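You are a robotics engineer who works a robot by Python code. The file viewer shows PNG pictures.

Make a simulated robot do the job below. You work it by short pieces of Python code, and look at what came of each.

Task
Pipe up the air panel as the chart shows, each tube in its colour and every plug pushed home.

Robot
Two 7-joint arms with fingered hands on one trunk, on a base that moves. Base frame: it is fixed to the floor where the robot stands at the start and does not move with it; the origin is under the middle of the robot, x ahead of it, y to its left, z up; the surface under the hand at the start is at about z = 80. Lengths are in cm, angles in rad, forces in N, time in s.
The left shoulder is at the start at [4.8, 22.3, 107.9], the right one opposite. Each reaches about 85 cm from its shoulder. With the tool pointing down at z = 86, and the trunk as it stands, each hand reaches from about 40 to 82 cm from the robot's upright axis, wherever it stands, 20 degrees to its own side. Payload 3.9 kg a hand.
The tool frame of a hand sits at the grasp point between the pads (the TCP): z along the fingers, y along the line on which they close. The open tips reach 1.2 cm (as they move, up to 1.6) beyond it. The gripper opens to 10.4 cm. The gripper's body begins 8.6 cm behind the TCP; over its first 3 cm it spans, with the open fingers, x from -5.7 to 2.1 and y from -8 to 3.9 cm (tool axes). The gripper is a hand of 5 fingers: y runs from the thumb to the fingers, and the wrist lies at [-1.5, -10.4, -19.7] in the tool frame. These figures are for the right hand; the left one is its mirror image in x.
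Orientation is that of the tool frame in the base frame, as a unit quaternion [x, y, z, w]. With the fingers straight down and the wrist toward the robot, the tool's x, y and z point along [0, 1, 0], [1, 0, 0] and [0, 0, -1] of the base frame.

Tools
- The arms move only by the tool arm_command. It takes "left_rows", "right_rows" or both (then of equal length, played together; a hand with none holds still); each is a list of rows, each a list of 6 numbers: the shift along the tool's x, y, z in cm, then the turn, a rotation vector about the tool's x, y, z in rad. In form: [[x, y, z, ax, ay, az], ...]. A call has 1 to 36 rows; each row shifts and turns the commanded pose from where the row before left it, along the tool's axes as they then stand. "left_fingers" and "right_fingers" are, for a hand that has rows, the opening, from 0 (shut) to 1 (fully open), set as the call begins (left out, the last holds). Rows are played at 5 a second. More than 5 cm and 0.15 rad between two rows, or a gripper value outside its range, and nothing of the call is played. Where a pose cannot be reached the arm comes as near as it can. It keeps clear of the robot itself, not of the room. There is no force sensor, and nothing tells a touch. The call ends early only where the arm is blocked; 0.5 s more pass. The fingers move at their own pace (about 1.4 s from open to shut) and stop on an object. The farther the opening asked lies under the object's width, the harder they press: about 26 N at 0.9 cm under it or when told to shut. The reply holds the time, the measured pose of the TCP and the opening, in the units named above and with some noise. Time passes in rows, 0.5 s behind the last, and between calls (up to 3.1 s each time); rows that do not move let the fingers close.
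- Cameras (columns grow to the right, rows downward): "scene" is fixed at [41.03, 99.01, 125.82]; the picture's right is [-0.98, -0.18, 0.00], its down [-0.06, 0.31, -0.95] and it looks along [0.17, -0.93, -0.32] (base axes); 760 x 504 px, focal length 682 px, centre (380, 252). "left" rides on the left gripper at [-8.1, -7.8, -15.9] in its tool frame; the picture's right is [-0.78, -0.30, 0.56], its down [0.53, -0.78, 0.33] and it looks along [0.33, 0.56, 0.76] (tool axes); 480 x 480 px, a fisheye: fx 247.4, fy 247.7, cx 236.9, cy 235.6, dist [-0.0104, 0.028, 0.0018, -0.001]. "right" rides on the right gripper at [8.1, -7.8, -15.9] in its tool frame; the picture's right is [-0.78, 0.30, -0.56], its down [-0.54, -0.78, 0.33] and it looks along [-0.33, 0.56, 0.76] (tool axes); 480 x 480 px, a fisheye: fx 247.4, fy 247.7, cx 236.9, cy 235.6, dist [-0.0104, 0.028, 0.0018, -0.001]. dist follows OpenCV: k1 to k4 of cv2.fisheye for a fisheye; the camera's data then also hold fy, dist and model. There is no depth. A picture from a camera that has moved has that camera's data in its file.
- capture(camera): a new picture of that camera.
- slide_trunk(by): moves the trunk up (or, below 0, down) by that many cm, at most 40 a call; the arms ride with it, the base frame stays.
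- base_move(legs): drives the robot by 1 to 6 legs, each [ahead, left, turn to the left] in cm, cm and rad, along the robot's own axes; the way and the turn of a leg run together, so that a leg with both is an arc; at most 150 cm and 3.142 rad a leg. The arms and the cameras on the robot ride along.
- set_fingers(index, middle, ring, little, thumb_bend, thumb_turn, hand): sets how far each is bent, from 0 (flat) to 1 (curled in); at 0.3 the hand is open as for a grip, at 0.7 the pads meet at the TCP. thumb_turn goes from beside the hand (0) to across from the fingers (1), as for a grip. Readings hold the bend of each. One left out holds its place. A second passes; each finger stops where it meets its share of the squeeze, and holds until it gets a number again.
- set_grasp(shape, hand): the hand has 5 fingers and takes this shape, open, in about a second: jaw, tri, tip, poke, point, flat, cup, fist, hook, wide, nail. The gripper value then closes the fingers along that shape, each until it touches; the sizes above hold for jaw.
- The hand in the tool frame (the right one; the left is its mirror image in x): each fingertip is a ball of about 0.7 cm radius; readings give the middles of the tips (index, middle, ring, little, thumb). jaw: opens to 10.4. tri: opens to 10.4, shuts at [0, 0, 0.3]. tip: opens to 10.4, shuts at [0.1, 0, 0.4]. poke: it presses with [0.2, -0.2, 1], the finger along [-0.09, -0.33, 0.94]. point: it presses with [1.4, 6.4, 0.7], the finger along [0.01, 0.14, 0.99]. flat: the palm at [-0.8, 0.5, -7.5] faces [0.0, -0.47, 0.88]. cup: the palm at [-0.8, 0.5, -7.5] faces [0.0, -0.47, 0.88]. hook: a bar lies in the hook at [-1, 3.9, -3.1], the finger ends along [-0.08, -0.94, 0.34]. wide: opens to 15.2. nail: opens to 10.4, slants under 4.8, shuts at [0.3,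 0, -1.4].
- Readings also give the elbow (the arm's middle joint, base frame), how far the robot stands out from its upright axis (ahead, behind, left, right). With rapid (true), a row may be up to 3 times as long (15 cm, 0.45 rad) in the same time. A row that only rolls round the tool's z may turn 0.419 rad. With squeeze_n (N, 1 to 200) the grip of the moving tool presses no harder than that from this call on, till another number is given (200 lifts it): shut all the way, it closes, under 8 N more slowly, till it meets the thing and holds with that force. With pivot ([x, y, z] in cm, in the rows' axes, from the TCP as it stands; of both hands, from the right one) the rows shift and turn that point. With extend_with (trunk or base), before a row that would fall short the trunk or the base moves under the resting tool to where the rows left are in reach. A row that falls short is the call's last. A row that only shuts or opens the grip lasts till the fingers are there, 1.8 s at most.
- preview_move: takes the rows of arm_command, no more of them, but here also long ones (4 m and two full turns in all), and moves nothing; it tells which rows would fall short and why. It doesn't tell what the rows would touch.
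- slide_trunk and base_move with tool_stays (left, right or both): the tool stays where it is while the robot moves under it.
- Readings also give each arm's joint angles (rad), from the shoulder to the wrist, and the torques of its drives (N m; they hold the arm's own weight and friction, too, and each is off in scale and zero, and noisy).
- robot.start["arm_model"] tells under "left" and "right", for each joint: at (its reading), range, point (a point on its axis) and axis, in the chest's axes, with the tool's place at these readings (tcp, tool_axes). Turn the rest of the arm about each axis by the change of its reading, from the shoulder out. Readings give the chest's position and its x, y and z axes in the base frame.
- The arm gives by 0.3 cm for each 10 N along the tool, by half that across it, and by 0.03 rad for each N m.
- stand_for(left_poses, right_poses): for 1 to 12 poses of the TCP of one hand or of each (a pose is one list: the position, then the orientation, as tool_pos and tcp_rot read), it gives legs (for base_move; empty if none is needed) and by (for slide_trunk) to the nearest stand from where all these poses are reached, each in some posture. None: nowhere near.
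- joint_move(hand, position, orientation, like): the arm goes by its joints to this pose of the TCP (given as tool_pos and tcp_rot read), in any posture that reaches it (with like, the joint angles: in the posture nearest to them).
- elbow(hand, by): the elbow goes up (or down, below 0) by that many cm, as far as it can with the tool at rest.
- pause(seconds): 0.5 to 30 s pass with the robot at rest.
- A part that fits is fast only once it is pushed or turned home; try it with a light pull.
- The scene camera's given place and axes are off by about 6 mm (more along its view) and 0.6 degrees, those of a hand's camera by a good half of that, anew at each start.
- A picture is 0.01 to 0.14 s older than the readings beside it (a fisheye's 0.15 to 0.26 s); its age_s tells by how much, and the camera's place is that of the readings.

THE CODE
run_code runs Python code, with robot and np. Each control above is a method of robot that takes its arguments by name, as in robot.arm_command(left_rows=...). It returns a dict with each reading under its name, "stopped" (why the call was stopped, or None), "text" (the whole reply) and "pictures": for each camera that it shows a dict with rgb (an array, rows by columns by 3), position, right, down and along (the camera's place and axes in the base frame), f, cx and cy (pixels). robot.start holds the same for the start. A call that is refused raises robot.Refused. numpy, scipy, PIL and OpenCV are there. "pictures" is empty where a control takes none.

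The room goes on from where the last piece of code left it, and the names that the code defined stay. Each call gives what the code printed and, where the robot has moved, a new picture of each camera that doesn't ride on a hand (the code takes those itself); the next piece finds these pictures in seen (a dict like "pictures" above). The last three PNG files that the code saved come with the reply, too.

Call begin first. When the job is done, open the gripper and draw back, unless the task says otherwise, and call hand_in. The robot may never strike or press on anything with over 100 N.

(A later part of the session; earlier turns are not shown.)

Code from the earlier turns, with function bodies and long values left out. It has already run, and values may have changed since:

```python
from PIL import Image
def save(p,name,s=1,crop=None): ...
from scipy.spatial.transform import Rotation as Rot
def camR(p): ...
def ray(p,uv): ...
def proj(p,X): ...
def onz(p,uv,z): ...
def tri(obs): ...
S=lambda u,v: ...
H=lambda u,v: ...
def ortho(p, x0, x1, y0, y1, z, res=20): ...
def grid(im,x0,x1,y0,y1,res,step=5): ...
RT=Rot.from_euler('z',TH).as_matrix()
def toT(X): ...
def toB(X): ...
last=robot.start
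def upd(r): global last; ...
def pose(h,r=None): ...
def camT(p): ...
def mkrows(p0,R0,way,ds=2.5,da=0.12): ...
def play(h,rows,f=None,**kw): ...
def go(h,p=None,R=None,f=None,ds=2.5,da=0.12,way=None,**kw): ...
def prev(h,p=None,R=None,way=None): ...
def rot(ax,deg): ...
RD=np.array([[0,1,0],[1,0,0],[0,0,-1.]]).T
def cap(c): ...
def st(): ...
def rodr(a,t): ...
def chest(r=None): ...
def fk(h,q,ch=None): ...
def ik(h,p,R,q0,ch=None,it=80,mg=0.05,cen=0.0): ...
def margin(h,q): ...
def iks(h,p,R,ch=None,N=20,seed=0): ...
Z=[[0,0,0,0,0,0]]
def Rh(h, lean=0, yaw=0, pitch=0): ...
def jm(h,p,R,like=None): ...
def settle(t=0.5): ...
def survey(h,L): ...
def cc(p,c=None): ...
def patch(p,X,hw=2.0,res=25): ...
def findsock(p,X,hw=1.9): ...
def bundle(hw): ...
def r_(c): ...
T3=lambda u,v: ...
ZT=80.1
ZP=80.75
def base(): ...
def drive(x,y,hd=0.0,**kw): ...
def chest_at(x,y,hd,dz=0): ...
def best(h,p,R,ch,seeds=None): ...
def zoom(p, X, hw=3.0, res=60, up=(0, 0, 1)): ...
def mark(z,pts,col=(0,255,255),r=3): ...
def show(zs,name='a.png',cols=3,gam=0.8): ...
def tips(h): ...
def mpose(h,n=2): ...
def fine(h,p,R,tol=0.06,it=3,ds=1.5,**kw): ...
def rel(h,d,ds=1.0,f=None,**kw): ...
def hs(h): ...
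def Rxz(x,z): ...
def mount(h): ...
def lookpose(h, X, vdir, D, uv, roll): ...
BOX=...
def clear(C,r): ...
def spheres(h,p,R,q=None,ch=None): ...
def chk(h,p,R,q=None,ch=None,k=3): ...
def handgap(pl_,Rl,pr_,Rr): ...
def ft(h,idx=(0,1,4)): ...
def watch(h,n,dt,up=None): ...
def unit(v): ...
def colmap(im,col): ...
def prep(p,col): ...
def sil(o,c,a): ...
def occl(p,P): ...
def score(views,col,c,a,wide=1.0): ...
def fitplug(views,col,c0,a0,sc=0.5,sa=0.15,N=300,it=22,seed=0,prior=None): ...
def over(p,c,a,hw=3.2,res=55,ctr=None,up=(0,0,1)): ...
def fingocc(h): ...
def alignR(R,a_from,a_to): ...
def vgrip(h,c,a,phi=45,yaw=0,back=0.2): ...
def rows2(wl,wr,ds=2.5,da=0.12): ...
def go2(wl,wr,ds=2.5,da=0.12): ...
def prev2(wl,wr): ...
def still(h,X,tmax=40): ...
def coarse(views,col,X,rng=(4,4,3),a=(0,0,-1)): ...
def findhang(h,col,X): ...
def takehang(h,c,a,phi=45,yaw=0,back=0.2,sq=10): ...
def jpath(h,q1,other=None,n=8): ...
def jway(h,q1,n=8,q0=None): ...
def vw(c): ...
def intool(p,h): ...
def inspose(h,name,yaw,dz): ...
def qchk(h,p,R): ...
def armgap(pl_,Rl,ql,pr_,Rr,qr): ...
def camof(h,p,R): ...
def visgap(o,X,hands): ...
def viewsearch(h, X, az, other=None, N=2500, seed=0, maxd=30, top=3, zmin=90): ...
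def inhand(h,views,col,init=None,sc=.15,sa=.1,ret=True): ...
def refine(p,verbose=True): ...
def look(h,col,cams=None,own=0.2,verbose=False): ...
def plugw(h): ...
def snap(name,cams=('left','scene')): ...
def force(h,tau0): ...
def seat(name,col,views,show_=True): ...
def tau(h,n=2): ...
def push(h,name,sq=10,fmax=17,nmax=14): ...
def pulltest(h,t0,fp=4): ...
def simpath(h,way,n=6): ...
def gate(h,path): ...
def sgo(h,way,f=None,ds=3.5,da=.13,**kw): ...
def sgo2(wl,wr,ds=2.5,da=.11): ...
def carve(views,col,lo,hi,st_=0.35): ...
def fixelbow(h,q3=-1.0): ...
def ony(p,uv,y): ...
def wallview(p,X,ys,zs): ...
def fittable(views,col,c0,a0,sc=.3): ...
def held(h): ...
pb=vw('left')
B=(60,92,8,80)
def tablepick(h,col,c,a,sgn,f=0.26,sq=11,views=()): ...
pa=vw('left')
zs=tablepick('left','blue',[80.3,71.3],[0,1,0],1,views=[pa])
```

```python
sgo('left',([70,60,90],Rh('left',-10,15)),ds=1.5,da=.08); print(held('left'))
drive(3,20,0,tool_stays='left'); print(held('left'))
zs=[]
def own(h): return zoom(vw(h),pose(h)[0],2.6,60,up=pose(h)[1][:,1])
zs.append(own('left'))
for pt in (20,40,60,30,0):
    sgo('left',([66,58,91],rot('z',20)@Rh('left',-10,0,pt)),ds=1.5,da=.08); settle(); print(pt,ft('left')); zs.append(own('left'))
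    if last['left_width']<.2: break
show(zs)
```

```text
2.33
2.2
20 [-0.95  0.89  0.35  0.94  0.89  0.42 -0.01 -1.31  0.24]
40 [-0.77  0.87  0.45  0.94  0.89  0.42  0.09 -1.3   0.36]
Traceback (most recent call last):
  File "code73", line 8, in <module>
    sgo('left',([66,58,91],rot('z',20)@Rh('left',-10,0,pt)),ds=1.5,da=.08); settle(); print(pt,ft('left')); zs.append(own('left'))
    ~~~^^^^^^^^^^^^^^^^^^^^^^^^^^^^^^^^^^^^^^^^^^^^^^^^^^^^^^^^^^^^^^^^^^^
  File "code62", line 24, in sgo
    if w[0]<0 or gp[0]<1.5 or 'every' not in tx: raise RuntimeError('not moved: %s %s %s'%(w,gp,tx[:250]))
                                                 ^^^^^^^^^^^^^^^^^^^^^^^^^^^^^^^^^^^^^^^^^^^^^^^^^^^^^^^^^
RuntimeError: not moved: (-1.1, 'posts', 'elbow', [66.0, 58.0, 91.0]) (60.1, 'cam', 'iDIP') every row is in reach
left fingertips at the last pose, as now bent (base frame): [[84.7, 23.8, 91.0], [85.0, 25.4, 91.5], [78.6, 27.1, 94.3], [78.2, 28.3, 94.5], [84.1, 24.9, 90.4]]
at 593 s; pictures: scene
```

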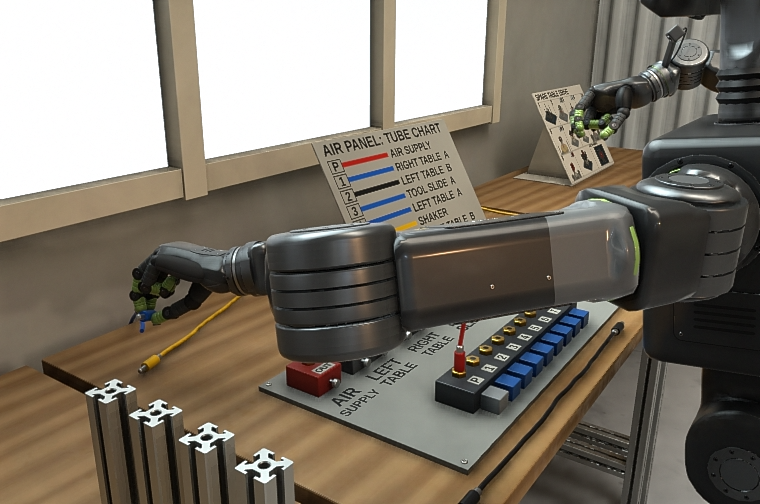

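```python
show(zs); pa=vw('left'); save(pa,'l.png',2); save(vw('scene'),'s.png',4,(80,200,380,400))
```

```text
at 594 s; pictures: a.png, l.png, s.png
```

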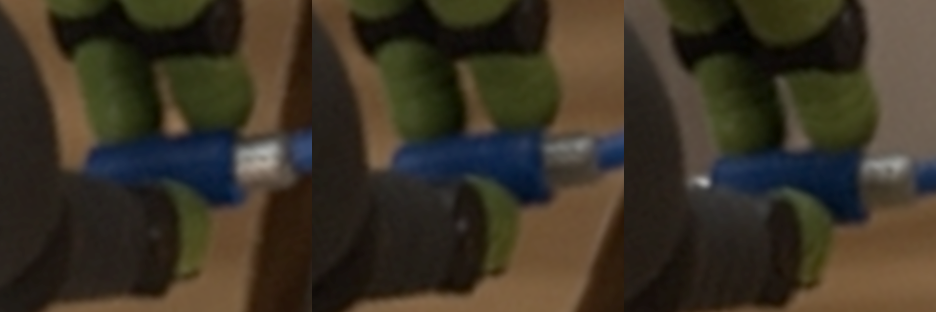

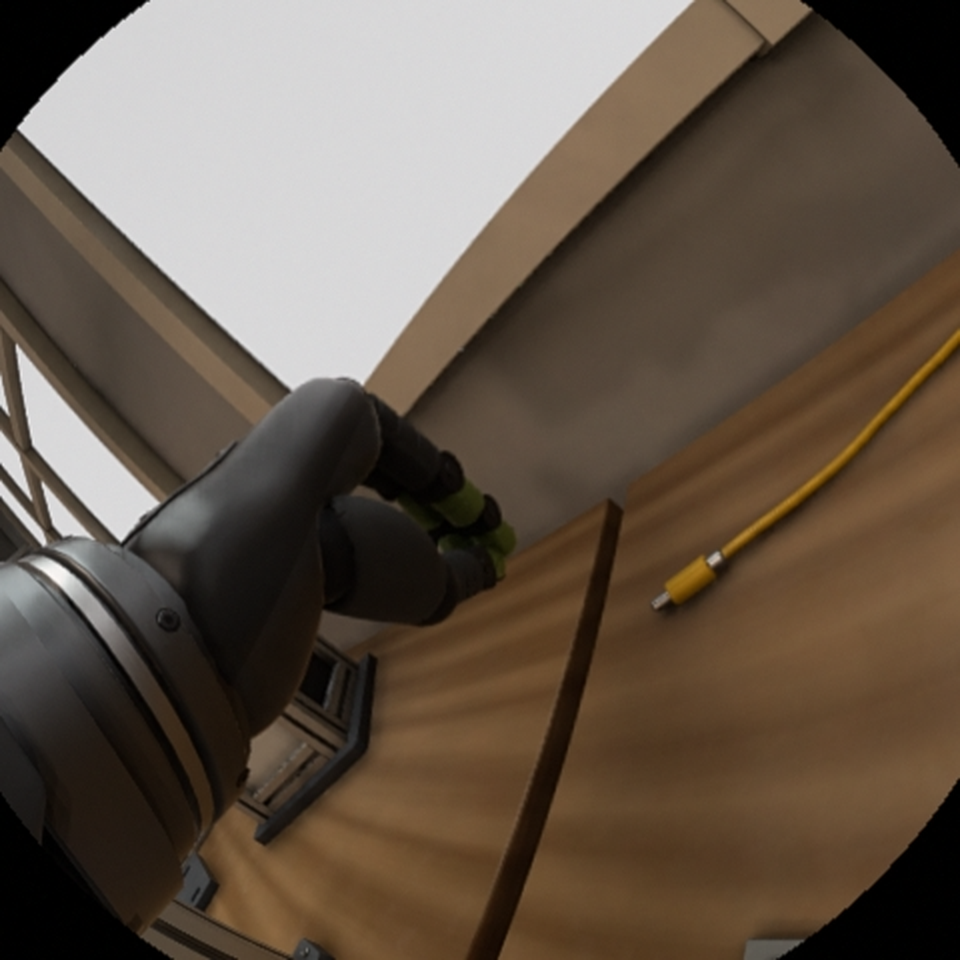

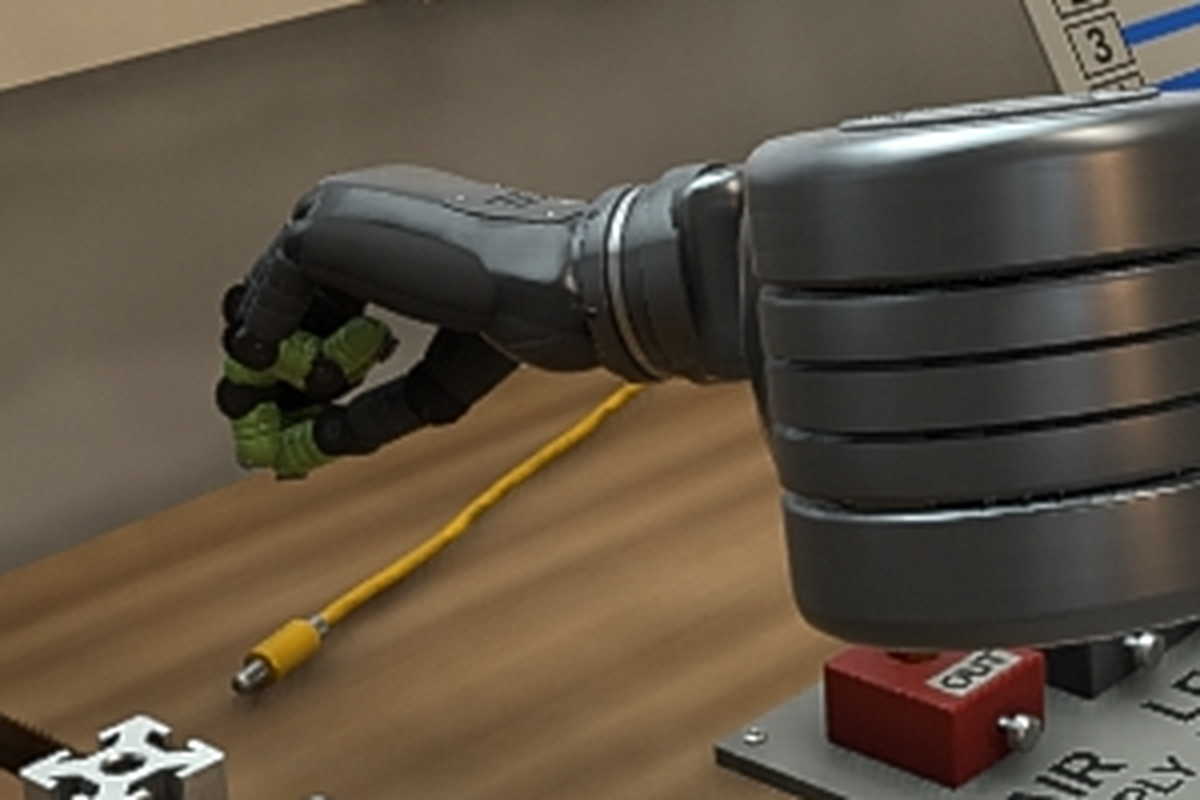

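```python
play('left',Z,0.26)
sgo('left',([66,50,104],Rh('left',0,0,10))); settle(); pa=vw('left'); save(pa,'l.png',2)
drive(9,22,-5)
for p,R in (([80,45,112],Rh('left',0,0,-10)),([82,50,110],Rh('left',10,0,-20)),([78,50,105],Rh('left',30,-60,0)),([80,45,104],Rh('left',45,-70,0)),([74,40,108],Rh('left',-20,-30,-20))):
    print(camof('left',np.array(p),R)['position'],qchk('left',p,R))
```

```text
[ 74.71  36.7  129.34] (array([ 2.17,  0.26, -1.78,  0.3 ,  1.73, -1.5 ,  0.11]), np.float64(0.0), [(3.2, 'sill', 'iMCP'), (6.3, 'wall', 'iMCP'), (23.6, 'manif', 'upper'), (25.5, 'sol', 'upper')])
[ 79.81  44.95 129.17] (array([ 2.12,  0.27, -2.06,  0.08,  2.24, -1.66, -0.08]), np.float64(0.43), [(-0.5, 'sill', 'palm'), (2.6, 'wall', 'palm'), (22.7, 'manif', 'upper'), (24.6, 'sol', 'upper')])
[ 74.66  57.56 123.15] (array([ 1.7 , -0.02, -1.97,  0.08,  2.81, -1.96, -1.12]), np.float64(0.259), [(-0.1, 'sill', 'wrist'), (3.0, 'wall', 'wrist'), (12.0, 'chart', 'fa3'), (14.6, 'dev', 'elbow')])
[ 82.41  54.62 121.3 ] (array([ 2.91, -0.33, -2.52,  0.08,  2.81, -1.96, -2.18]), np.float64(0.486), [(-8.1, 'sill', 'wrist'), (-5.0, 'wall', 'wrist'), (23.1, 'table', 'lPIP'), (24.0, 'chart', 'iPIP')])
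[ 65.12  29.01 122.07] (array([ 2.22,  0.41, -1.82,  0.99,  1.61, -1.53,  0.05]), np.float64(0.001), [(8.3, 'sill', 'lMCP'), (11.4, 'wall', 'lMCP'), (16.1, 'chart', 'iMCP'), (24.5, 'manif', 'upper')])
at 599 s; pictures: scene, l.png
```

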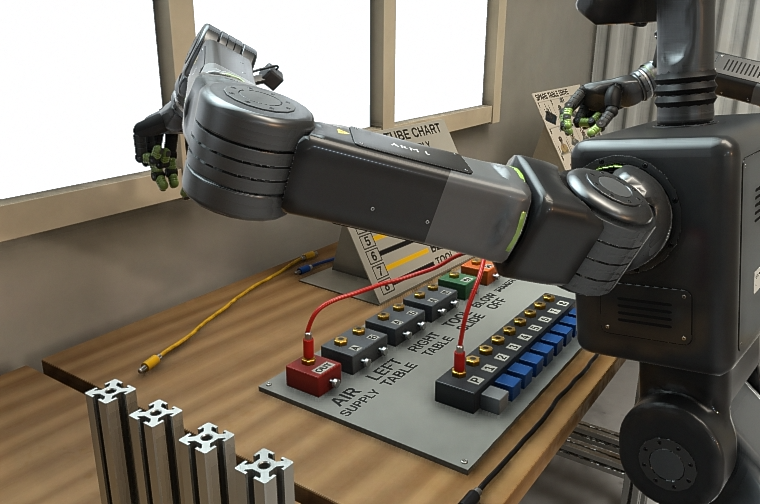

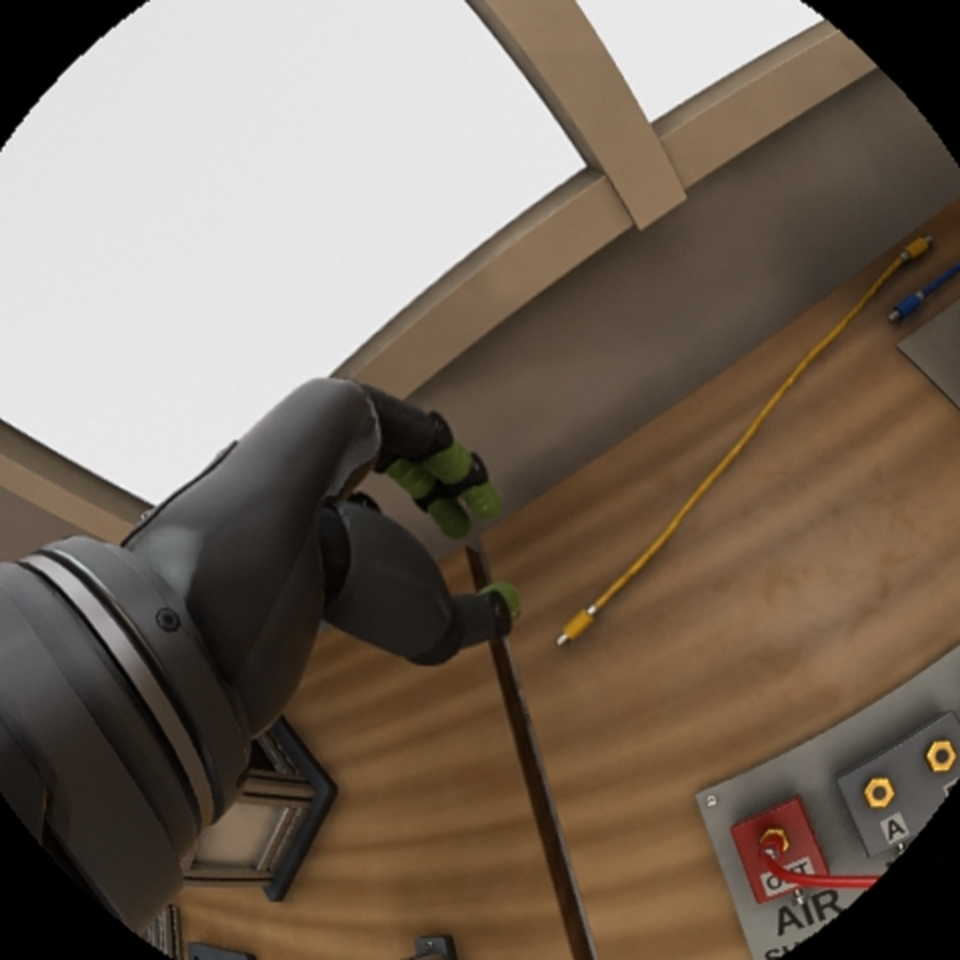

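```python
sgo('left',([56,42,112],Rh('left',20,0,20)))
drive(-45,28,0); print(fixelbow('left'),fixelbow('right'))
BOX['table']=([19.5,-200,72],[87,200,ZT])
upd(robot.slide_trunk(by=-20)); st(); print(chest()[0]-np.r_[base()[:2],0],chest()[1][:,0])
```

```text
[ 1.45  1.05 -0.46  2.27  1.18 -1.7   1.19] [ 1.37  2.04 -0.96  2.03  2.6  -0.98  0.07]
left [-0.38 52.88 92.87] x [-0.09  0.93 -0.34] y [0.92 0.21 0.32] z [ 0.38 -0.29 -0.88] w 2.8 q [ 2.09  1.03 -0.29  2.36  1.5  -2.01  1.35] elb [-12.95  78.47  84.83]
right [-11.4   -8.17  88.78] x [-0.14  0.69  0.71] y [0.99 0.08 0.13] z [ 0.03  0.72 -0.69] w 2.93 q [ 1.97  2.29 -0.91  2.09  2.73 -1.24  0.13] elb [-49.2  -20.35  86.6 ]
base [-45.12  28.16] 0.7 trunk [0.0, 39.1] t 614.1
[11.73 -0.1  84.91] [ 0.86  0.01 -0.51]
at 614 s; pictures: scene
```

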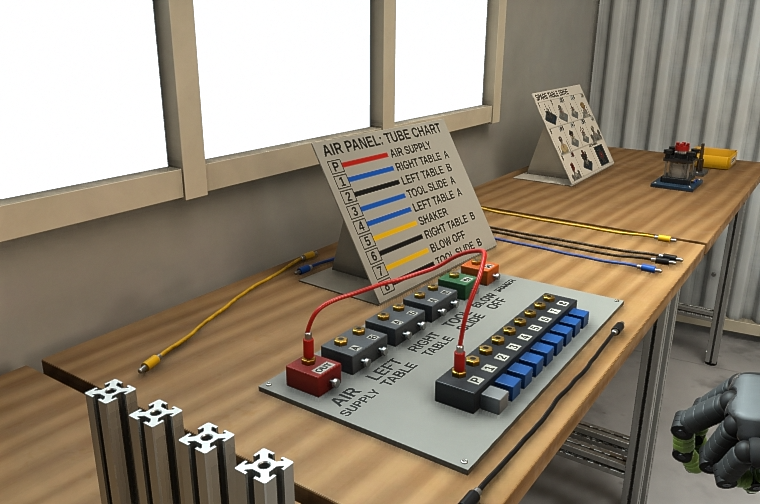

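```python
w=[([4,48,75],Rh('left',30,10,20)),([10,42,48],Rh('left',35,25,20))]
print(prev('left',way=w)[:300])
sgo('left',w); settle(); pa=vw('left'); save(pa,'l.png',3); st()
```

```text
left hand would fall short: row 1, 2 (row 1: joint 4 at its end (1 is at the shoulder); short by 13.1 cm and 0.122 rad; another posture of the arm reaches the last pose; with extend_with the robot looks for a place from which the rows are in reach)
left fingertips at the last pose, as now bent (base
Traceback (most recent call last):
  File "code77", line 4, in <module>
    sgo('left',w); settle(); pa=vw('left'); save(pa,'l.png',3); st()
    ~~~^^^^^^^^^^
  File "code62", line 24, in sgo
    if w[0]<0 or gp[0]<1.5 or 'every' not in tx: raise RuntimeError('not moved: %s %s %s'%(w,gp,tx[:250]))
                                                 ^^^^^^^^^^^^^^^^^^^^^^^^^^^^^^^^^^^^^^^^^^^^^^^^^^^^^^^^^
RuntimeError: not moved: (11.2, 'table', 'iPIP', [6.0, 46.0, 66.0]) (48.0, 'cam', 'iDIP') left hand would fall short: row 1, 2 (row 1: joint 4 at its end (1 is at the shoulder); short by 13.1 cm and 0.122 rad; another posture of the arm reaches the last pose; with extend_with the robot looks for a place from which the rows are in reach)
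l
at 614 s; pictures: scene
```

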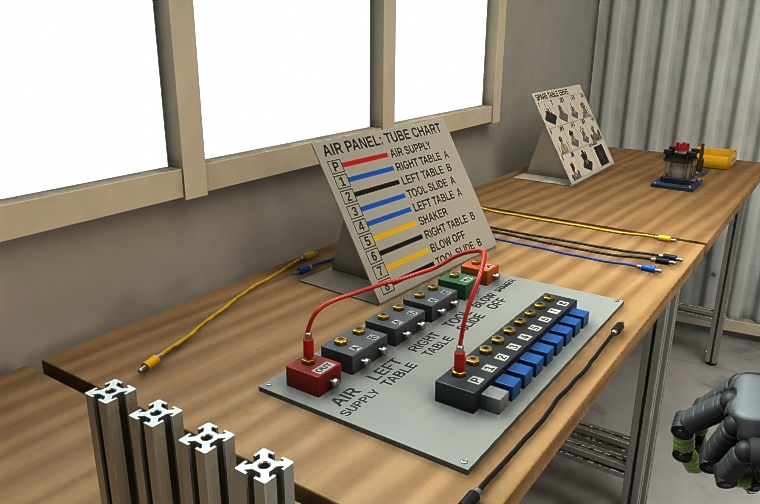

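```python
for w in ([([10,50,86],Rh('left',20,10,0)),([12,45,60],Rh('left',20,15,0)),([14,42,45],Rh('left',35,25,20))],[([8,45,80],Rh('left',10,0,-10)),([10,45,50],Rh('left',20,15,0)),([14,42,42],Rh('left',35,25,20))]):
    tx=prev('left',way=w); print(tx[:200],gate('left',simpath('left',w)))
    if 'every' in tx:
        sgo('left',w); settle(); pa=vw('left'); save(pa,'l.png',3); st(); break
```

```text
every row is in reach
left fingertips at the last pose, as now bent (base frame): [[32.5, 31.7, 45.4], [32.5, 33.1, 44.4], [27.9, 37.1, 47.3], [27.5, 38.4, 47.1], [28.5, 31.7, 43.8]] (4.0, 'table', 'iPIP', [11.3, 46.7, 68.7])
off by 0.65 cm 0.003 rad
left [13.72 42.09 44.39] x [-0.35  0.74 -0.57] y [0.77 0.57 0.28] z [ 0.54 -0.34 -0.77] w 2.8 q [ 0.99  0.74 -1.22  2.03 -0.44 -1.24  2.19] elb [-18.34  71.12  59.8 ]
right [-11.33  -8.06  88.5 ] x [-0.14  0.69  0.71] y [0.99 0.08 0.12] z [ 0.03  0.72 -0.69] w 2.93 q [ 1.97  2.29 -0.9   2.09  2.73 -1.25  0.13] elb [-48.97 -20.75  86.48]
base [-45.12  28.16] 0.7 trunk [0.0, 39.1] t 619.2
at 619 s; pictures: scene, l.png
```

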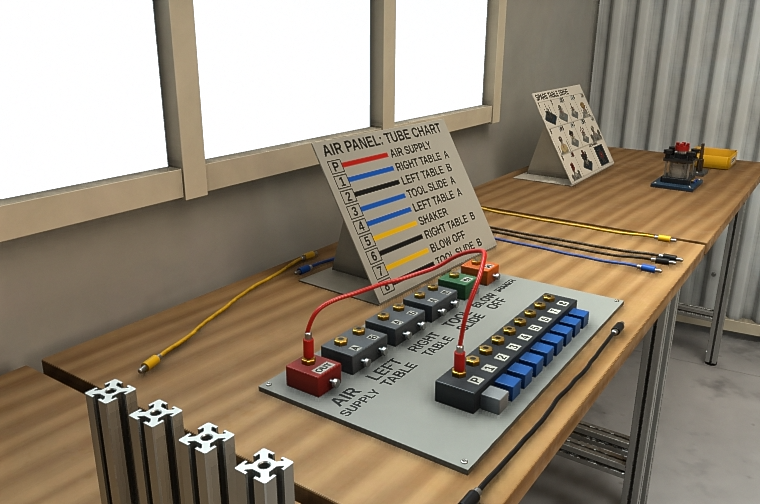

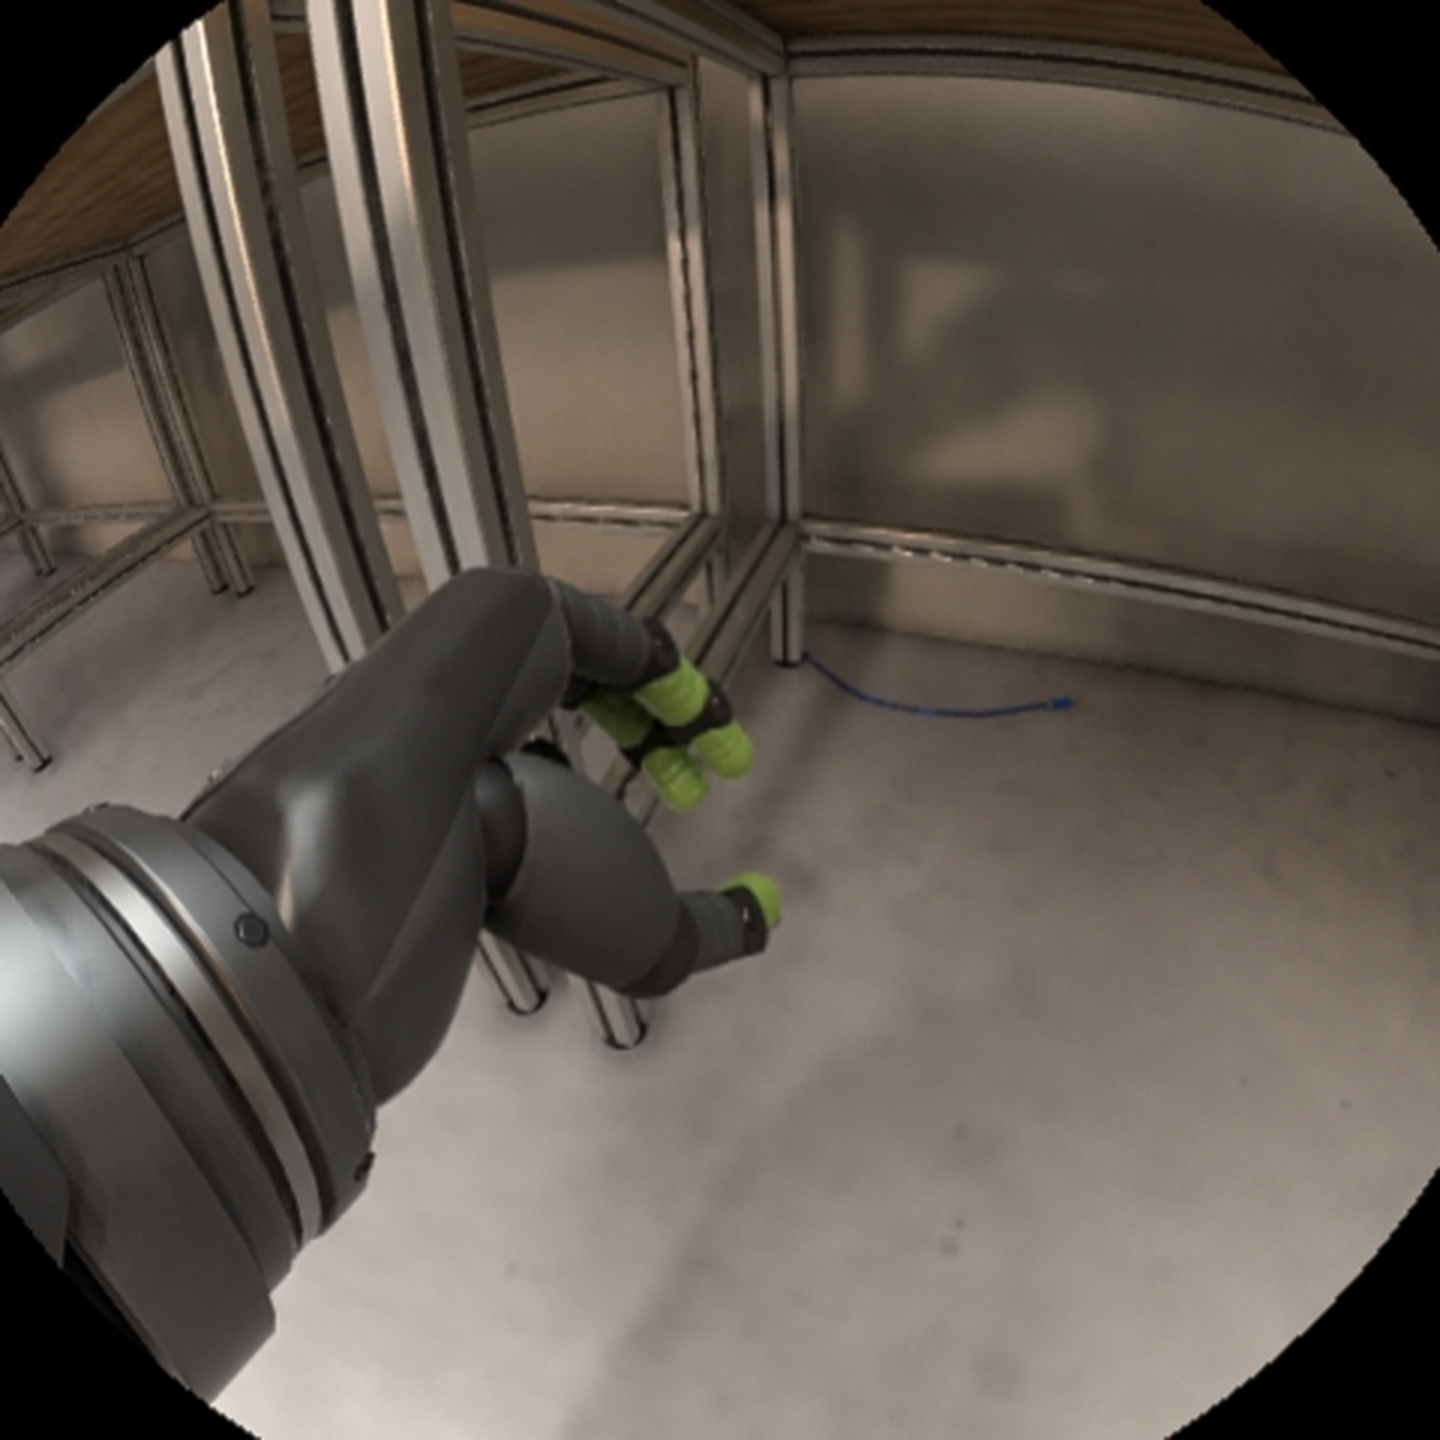

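```python
for n,uv in (('plug',(1061,704)),('t1',(1000,712)),('t2',(940,713)),('t3',(870,700)),('t4',(830,677)),('t5',(805,655)),('rear leg',(788,660)),('front leg',(626,1038)),('front leg 2',(528,1000)),('wall',(1100,662))):
    print(n,onz(pa,T3(*uv),0.4))
def onx(p,uv,x):
    o,d=ray(p,uv); return o+d*(x-o[0])/d[0]
print('rear rail',onx(pa,T3(1100,578),81),'top rail',onx(pa,T3(1000,55),81),onx(pa,T3(1000,78),79))
P=fk('left',last['left_joint angles'])[2]; print(P,np.linalg.norm(P[5]-P[3]),np.linalg.norm(P[3]-P[1]))
print(robot.stand_for(left_poses=[[*map(float,toB([40,30,1.5])),*map(float,Rot.from_matrix(RT@Rh('left',0,0,-20)).as_quat())]]))
```

```text
plug [82.34 21.42  0.4 ]
t1 [78.39 29.71  0.4 ]
t2 [76.1  37.44  0.4 ]
t3 [76.35 46.62  0.4 ]
t4 [79.82 52.7   0.4 ]
t5 [83.93 57.19  0.4 ]
rear leg [82.15 59.16  0.4 ]
front leg [24.59 57.39  0.4 ]
front leg 2 [24.88 67.53  0.4 ]
wall [94.12 15.05  0.4 ]
rear rail [81.   20.74 20.16] top rail [81.   36.24 74.94] [79.   36.27 72.29]
[[-29.83  43.62  82.54]
 [-29.93  50.58  82.53]
 [-26.86  57.22  75.97]
 [-18.49  71.34  59.84]
 [-13.54  63.1   57.52]
 [ -5.34  44.31  55.93]
 [ -0.44  44.69  53.49]] 30.310248021708016 32.81614896163952
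{'stopped': None, 'text': 'legs: None\nby: None', 'legs': None, 'by': None, 'pictures': {}}
at 619 s; pictures: scene
```

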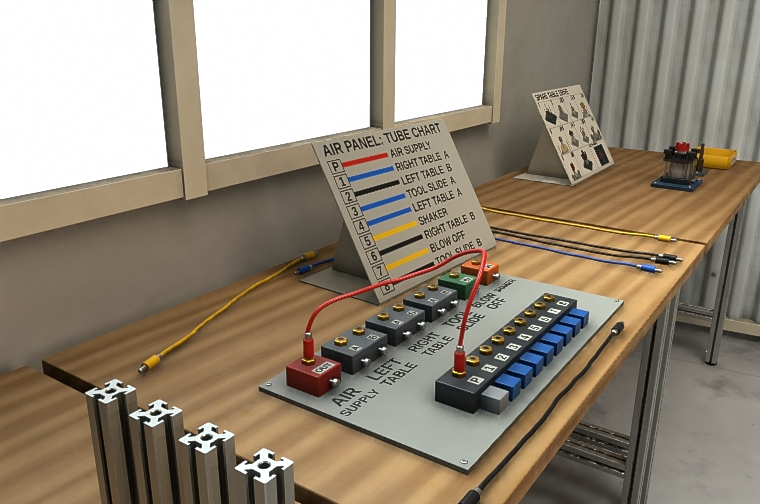

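```python
sgo('left',[([10,45,55],Rh('left',20,15,0)),([9,48,86],Rh('left',20,10,0)),([12,48,95],Rh('left',30,0,0))])
upd(robot.slide_trunk(by=24)); st()
print(fixelbow('left'))
sgo('right',([0,5,106],Rh('right',30,0,0))); print(fixelbow('right'))
st()
```

```text
left [ 12.47  47.97 119.27] x [ 0.    0.87 -0.5 ] y [ 1. -0. -0.] z [-0.   -0.5  -0.87] w 2.8 q [ 1.6   0.63 -0.62  1.41  1.28 -1.66  0.79] elb [-15.05  68.77 112.35]
right [-11.29  -8.08 112.24] x [-0.14  0.69  0.71] y [0.99 0.08 0.12] z [ 0.03  0.72 -0.7 ] w 2.93 q [ 1.51  1.94 -1.08  2.01  2.45 -1.03  0.19] elb [-51.08 -25.97 114.23]
base [-45.12  28.16] 0.7 trunk [-24.0, 15.1] t 626.8
[ 1.93  0.81 -1.23  1.41  1.65 -1.33  0.82]
[ 1.4   1.3  -0.89  2.12  1.54 -1.19  1.03]
left [ 12.25  48.06 119.36] x [ 0.    0.87 -0.5 ] y [ 1. -0. -0.] z [-0.   -0.5  -0.87] w 2.8 q [ 1.94  0.82 -1.24  1.41  1.66 -1.33  0.82] elb [-19.64  72.95 119.1 ]
right [ -0.06   5.16 106.2 ] x [0.   0.86 0.51] y [ 1. -0.  0.] z [ 0.    0.51 -0.86] w 2.93 q [ 1.4   1.3  -0.89  2.12  1.54 -1.19  1.03] elb [-30.55 -25.36 110.59]
base [-45.12  28.16] 0.7 trunk [-24.0, 15.1] t 630.2
at 630 s; pictures: scene
```

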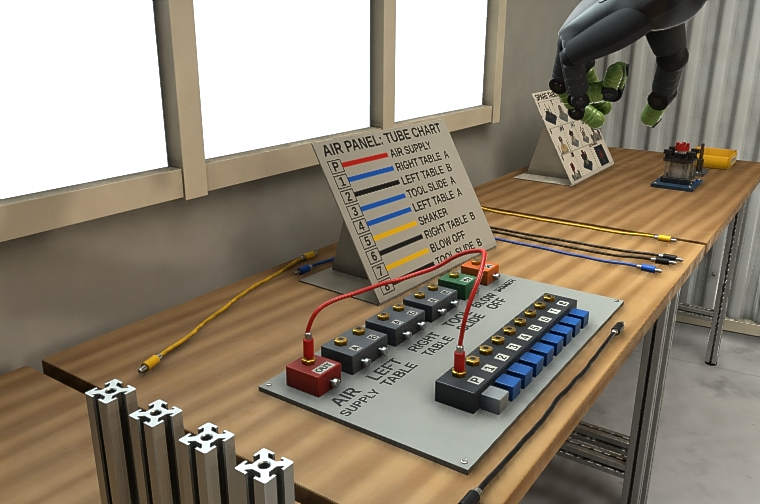

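```python
sgo('left',([0,48,110],Rh('left',30,0,0)))
drive(-45,-20,0); drive(-16,-20,0); st()
sgo('right',([26,-27.5,90],Rh('right',0,88)))
zs=tablepick('right','blue',[25.8,-27.3],[-1,0.04,0],1); show(zs)
X=pose('right')[0]+[0,0,3]
o_=viewsearch('left',X,180,N=6000,zmin=75,maxd=40)
```

```text
left [ 29.11  -0.09 109.94] x [ 0.01  0.87 -0.5 ] y [ 1.   -0.01 -0.  ] z [-0.01 -0.5  -0.87] w 2.8 q [ 1.77  1.2  -1.23  2.07  1.59 -1.18  1.09] elb [  0.34  32.51 114.8 ]
right [ 28.57 -42.92 106.34] x [0.01 0.86 0.5 ] y [ 1.   -0.01 -0.  ] z [ 0.01  0.5  -0.86] w 2.93 q [ 1.38  1.29 -0.9   2.12  1.53 -1.18  1.02] elb [ -2.49 -73.33 111.01]
base [-16.04 -19.88] 0.2 trunk [-24.2, 14.9] t 637.5
plug [ 26.15 -27.33  80.75] [-1.    0.02  0.  ] [0.51 0.47]
 z 81.54 [-0.5 -0.2 -0.5] [ 0.86  1.96  0.41 -0.89  2.1   0.33  0.04 -2.07  0.33]
 z 81.22 [ 0.4  0.4 -1. ] [ 0.86  1.96  0.41 -0.89  2.1   0.33  0.04 -2.07  0.33]
 z 81.21 [ 0.1 -0.7  2.7] [ 0.95  2.13  0.34 -0.89  2.1   0.33  0.06 -2.14  0.34]
held 0.88 [ 0.85  0.97  0.37 -0.88  1.1   0.42  0.03 -1.35  0.32]
at 656 s; pictures: scene, a.png
```

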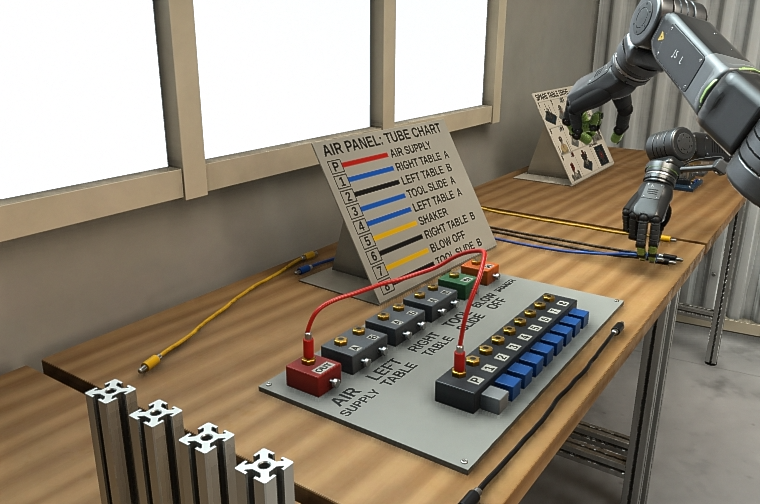

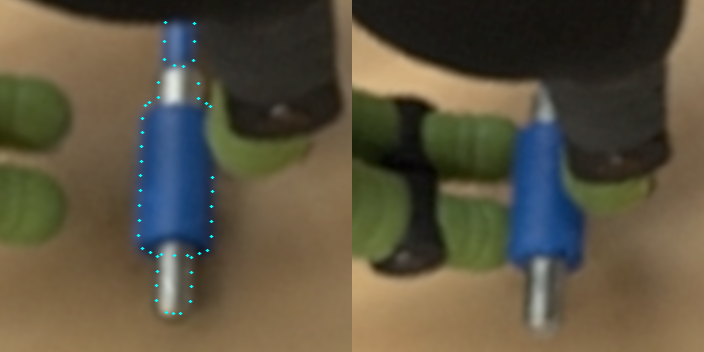

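```python
sgo('right',[([28,-25,88],Rh('right',5,70)),([32,-22,92],Rh('right',10,30))],ds=1.5,da=.08); print(ft('right'))
X=pose('right')[0]; ax=pose('right')[1][:,0]; print(ax)
o_=viewsearch('left',X,120,N=6000,zmin=88,maxd=40)
```

```text
[ 0.85  0.97  0.37 -0.88  1.1   0.42  0.03 -1.35  0.32]
[-0.49  0.85  0.17]
[ 37.5  -11.57  89.08] [81. 46.  1.] D 19 az err 7 el 24 (7.1, 'tIP', 'iDIP') [ 0.08  0.02 -0.31  2.02 -0.39 -0.62  1.84]
[ 35.41 -12.5   92.  ] [90. 27.  2.] D 24 az err 0 el 20 (6.9, 'tIP', 'iDIP') [ 0.11  0.23 -0.28  2.02  0.38 -0.42  1.44]
[ 34.39 -10.58  89.3 ] [82. 31.  5.] D 24 az err 6 el 18 (9.0, 'tIP', 'iDIP') [ 0.02  0.17 -0.25  2.09  0.07 -0.52  1.57]
at 659 s; pictures: scene
```

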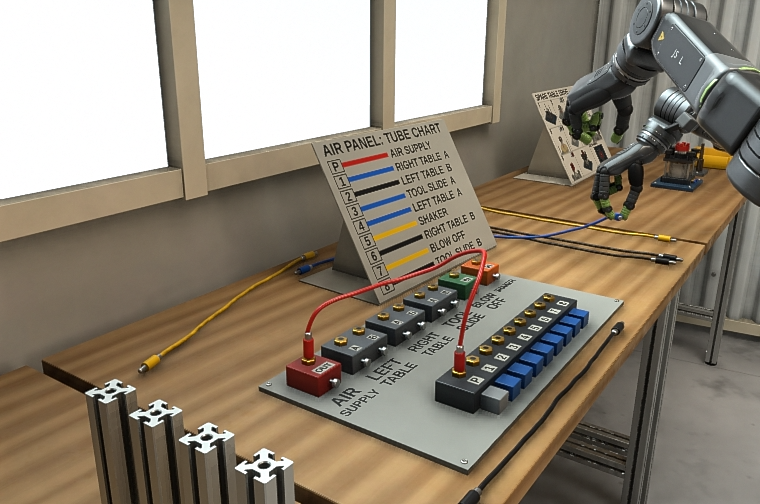

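```python
upd(robot.elbow(hand='left',by=-15))
sgo('left',([35,-10,91],Rh('left',82,28,3))); settle()
def side(h):
    o='left' if h=='right' else 'right'; p,R=pose(h); T=tips(h)
    return mark(zoom(vw(o),p,2.6,65,up=-R[:,2]),[(T[0]+T[1])/2,T[4]],(255,0,0),2)
zs=[side('right')]; print(ft('right'))
settle(8); zs.append(side('right')); print(ft('right'))
for pt in (20,40,40,20,0,-20):
    sgo('right',([32,-22,92],Rh('right',10,30,pt)),ds=1.5,da=.08); settle(2); print(pt,ft('right')); zs.append(side('right'))
    if last['right_width']<.2: break
show(zs,cols=4)
```

```text
[ 0.93  0.92  0.33 -0.88  1.1   0.42  0.03 -1.35  0.32]
[ 0.88  1.09  0.35 -0.89  0.92  0.33 -0.05 -1.18  0.28]
20 [ 0.85  1.01  0.37 -0.9   0.79  0.36  0.05 -1.17  0.39]
40 [ 0.79  0.9   0.45 -0.91  0.68  0.31 -0.03 -1.23  0.24]
40 [ 0.89  0.32  0.41 -1.01  0.2   0.33 -0.01 -0.31  0.24]
at 683 s; pictures: scene, a.png
```

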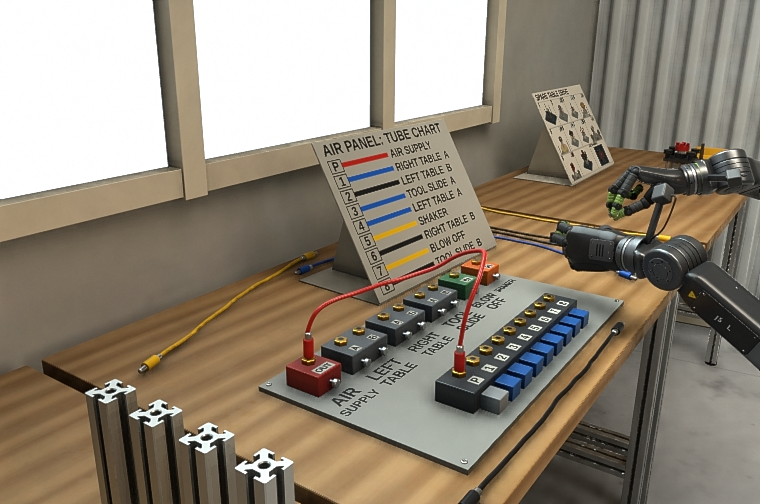

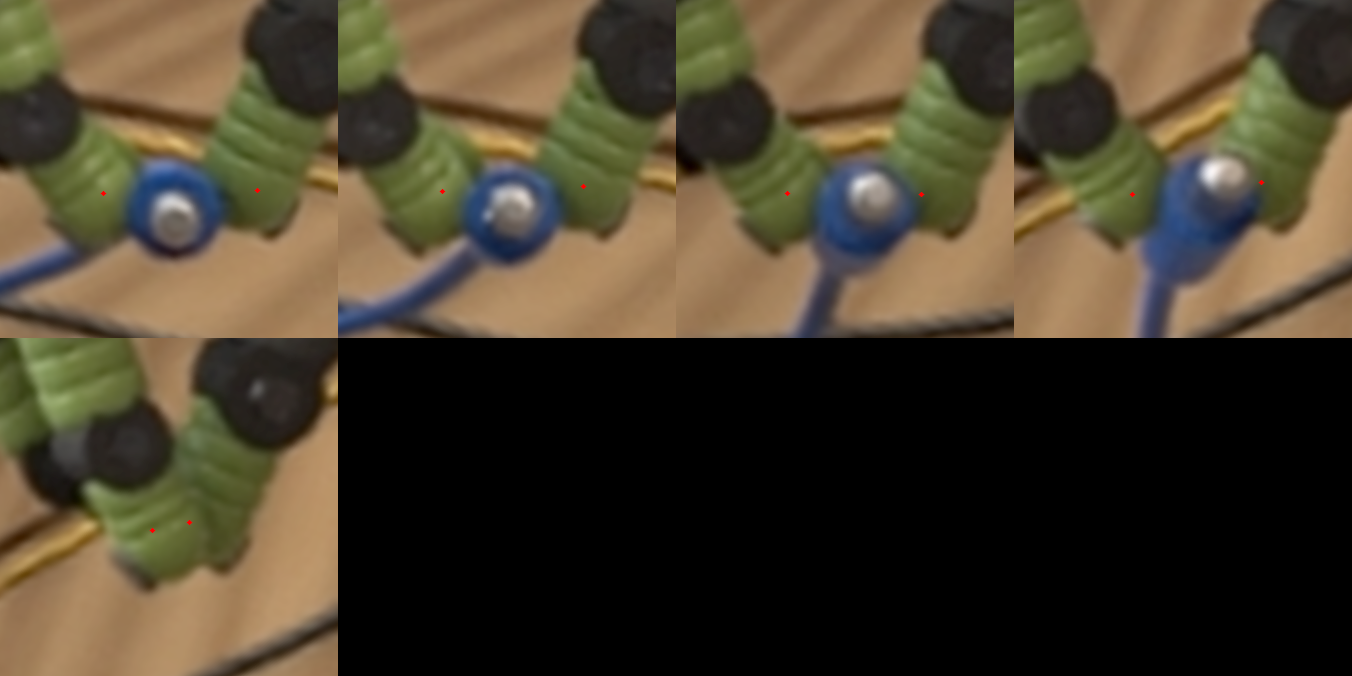

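```python
play('right',Z,0.3); upd(robot.set_grasp(shape='nail',hand='right')); play('right',Z,0.25)
sgo('right',([32,-26,94],Rh('right',15,20))); settle(); pa=vw('right'); pb=vw('left')
B=(18,88,-55,-5)
Image.fromarray(np.hstack([grid(ortho(p,*B,ZP,14),*B,14) for p in (pa,pb)])).save('a.png'); print(ft('right'))
```

```text
[ 0.23  2.04 -1.45 -0.84 -0.47 -4.72  0.19 -2.02 -1.46]
at 689 s; pictures: scene, a.png
```

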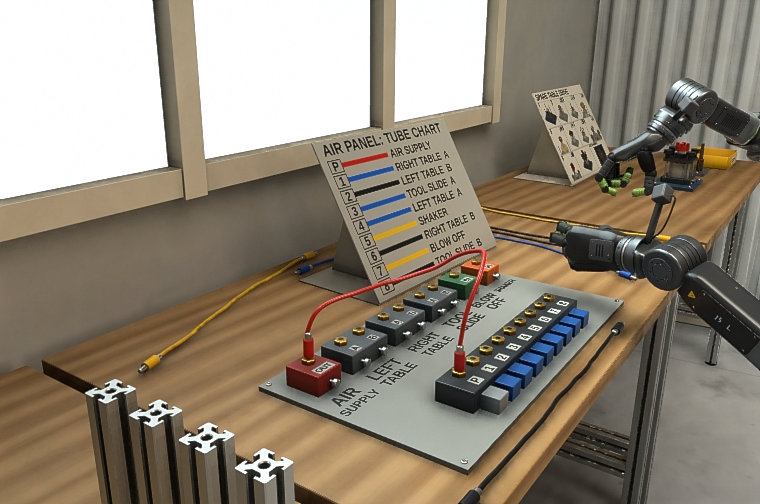

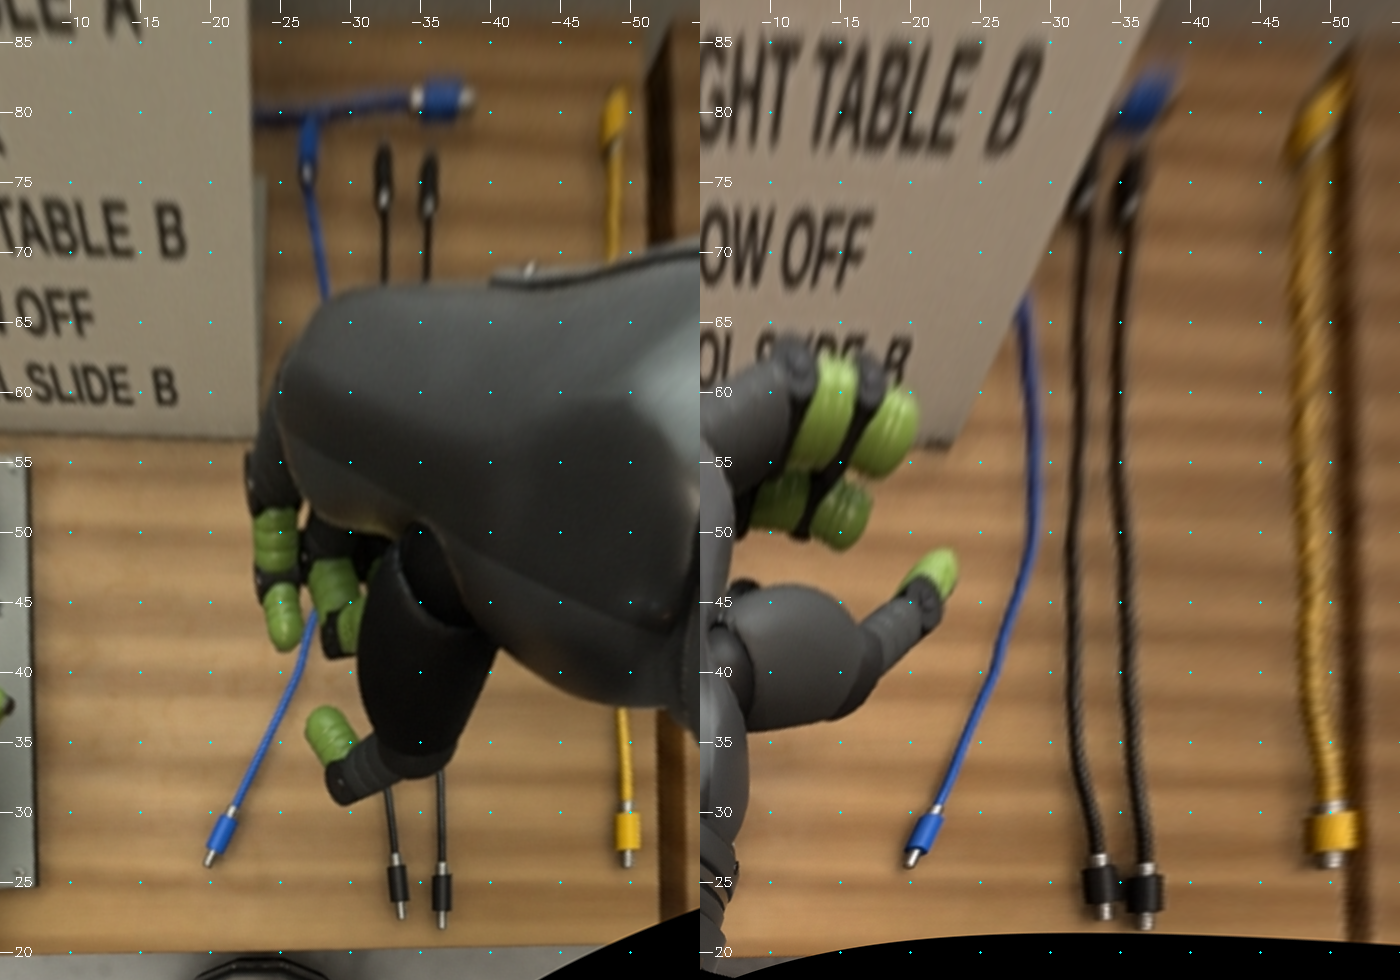

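```python
def tablepick(h,col,c,a,sgn,f=0.25,sq=10,views=(),nail=False,ax=0.0,z0=ZP):
    s=1 if h=='right' else -1; zo=(-1.8 if nail else 0)+z0-ZP; xo=0.22*s if nail else 0
    Rp=Rxz(sgn*np.array([a[0],a[1],0]),[0,0,-1]); c=np.array([c[0],c[1],ZP])
    sgo(h,(c+[0,0,5.5+zo],Rp),f=f,ds=2); settle(); V=list(views)+[vw(h)]
    go(h,c+[0,0,2.4+zo],Rp,ds=1.5); settle(); V.append(vw(h))
    if nail:
        for p in V[-2:]: p['occ']=[]
    c1,a1,sc=fittable(V,col,c,unit([a[0],a[1],0])); print('plug',c1,a1,sc); zs=[over(V[-1],c1,a1,up=(1,0,0))]
    if np.linalg.norm(c1-c)>1.1 or sc.mean()<0.25: show(zs); raise RuntimeError('doubtful fit')
    Rp=Rxz(sgn*np.array([a1[0],a1[1],0]),[0,0,-1])
    fine(h,np.r_[c1[:2]+ax*a1[:2],82.2+zo]+Rp[:,1]*(0 if nail else 0.1)-Rp[:,0]*xo,Rp,tol=.1,it=2)
    rel(h,[0,0,81.55+zo-pose(h)[0][2]],0.3); t0=tau(h)
    for i in range(5):
        rel(h,[0,0,-.18]); settle(); F=force(h,t0)
        if F[2]>2.0 or pose(h)[0][2]<80.95+zo: break
    print(' z',pose(h)[0][2].round(2),F.round(1),ft(h))
    play(h,Z,0.0,squeeze_n=sq); settle(); rel(h,[0,0,2.5],0.8); settle()
    print('held',last[h+'_width'],ft(h)); p,R=pose(h); zs.append(zoom(vw(h),p+R[:,2]*(-1.4 if nail else 0),3.2,55,up=(1,0,0)))
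    return zs
sgo('left',([32,2,96],Rh('left',75,28,3)))
zs=tablepick('right','blue',[28.4,-20.9],[-.9,.42,0],1,nail=True,sq=8,views=[pb]); show(zs,'b.png')
sgo('right',[([29,-22,87],Rh('right',5,55)),([33,-21,90],Rh('right',10,30))],ds=1.5,da=.08)
sgo('left',([35,-9,91],Rh('left',82,28,3))); settle()
def side(h):
    o='left' if h=='right' else 'right'; p,R=pose(h); T=tips(h)
    return mark(zoom(vw(o),(T[0]+T[4])/2,2.6,65,up=-R[:,2]),[T[0],T[4]],(255,0,0),2)
zs=[side('right')]; print(ft('right'))
settle(8); zs.append(side('right')); print(ft('right'))
for pt in (20,40,40,20,0,0):
    sgo('right',([33,-21,90],Rh('right',10,30,pt)),ds=1.5,da=.08); settle(2); print(pt,ft('right')); zs.append(side('right'))
    if last['right_width']<.2: break
show(zs,cols=4)
```

```text
plug [ 28.47 -20.98  80.73] [-0.91  0.42  0.  ] [0.59 0.48 0.44]
 z 79.36 [2.9 3.3 2.8] [ 0.23  2.04 -1.45 -0.84 -0.47 -4.72  0.18 -2.12 -1.46]
held 0.9 [ 0.39  1.14 -1.44 -0.75 -0.22 -5.92  0.37 -1.28 -1.49]
[ 0.39  1.14 -1.44 -0.75 -0.22 -5.92  0.36 -1.34 -1.57]
[ 0.39  0.97 -1.33 -0.75 -0.22 -5.92  0.36 -1.34 -1.57]
20 [ 0.39  0.97 -1.33 -0.75 -0.22 -5.92  0.37 -1.42 -1.52]
40 [ 0.43  1.   -1.49 -0.75 -0.22 -5.92  0.37 -1.42 -1.52]
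40 [ 0.4   1.   -1.39 -0.75 -0.22 -5.92  0.31 -1.4  -1.55]
20 [ 0.4   1.   -1.39 -0.75 -0.22 -5.92  0.43 -1.33 -1.49]
0 [ 0.4   1.   -1.39 -0.75 -0.22 -5.92  0.3  -1.22 -1.53]
0 [ 0.4   1.   -1.39 -0.75 -0.22 -5.92  0.3  -1.22 -1.53]
at 741 s; pictures: scene, b.png, a.png
```

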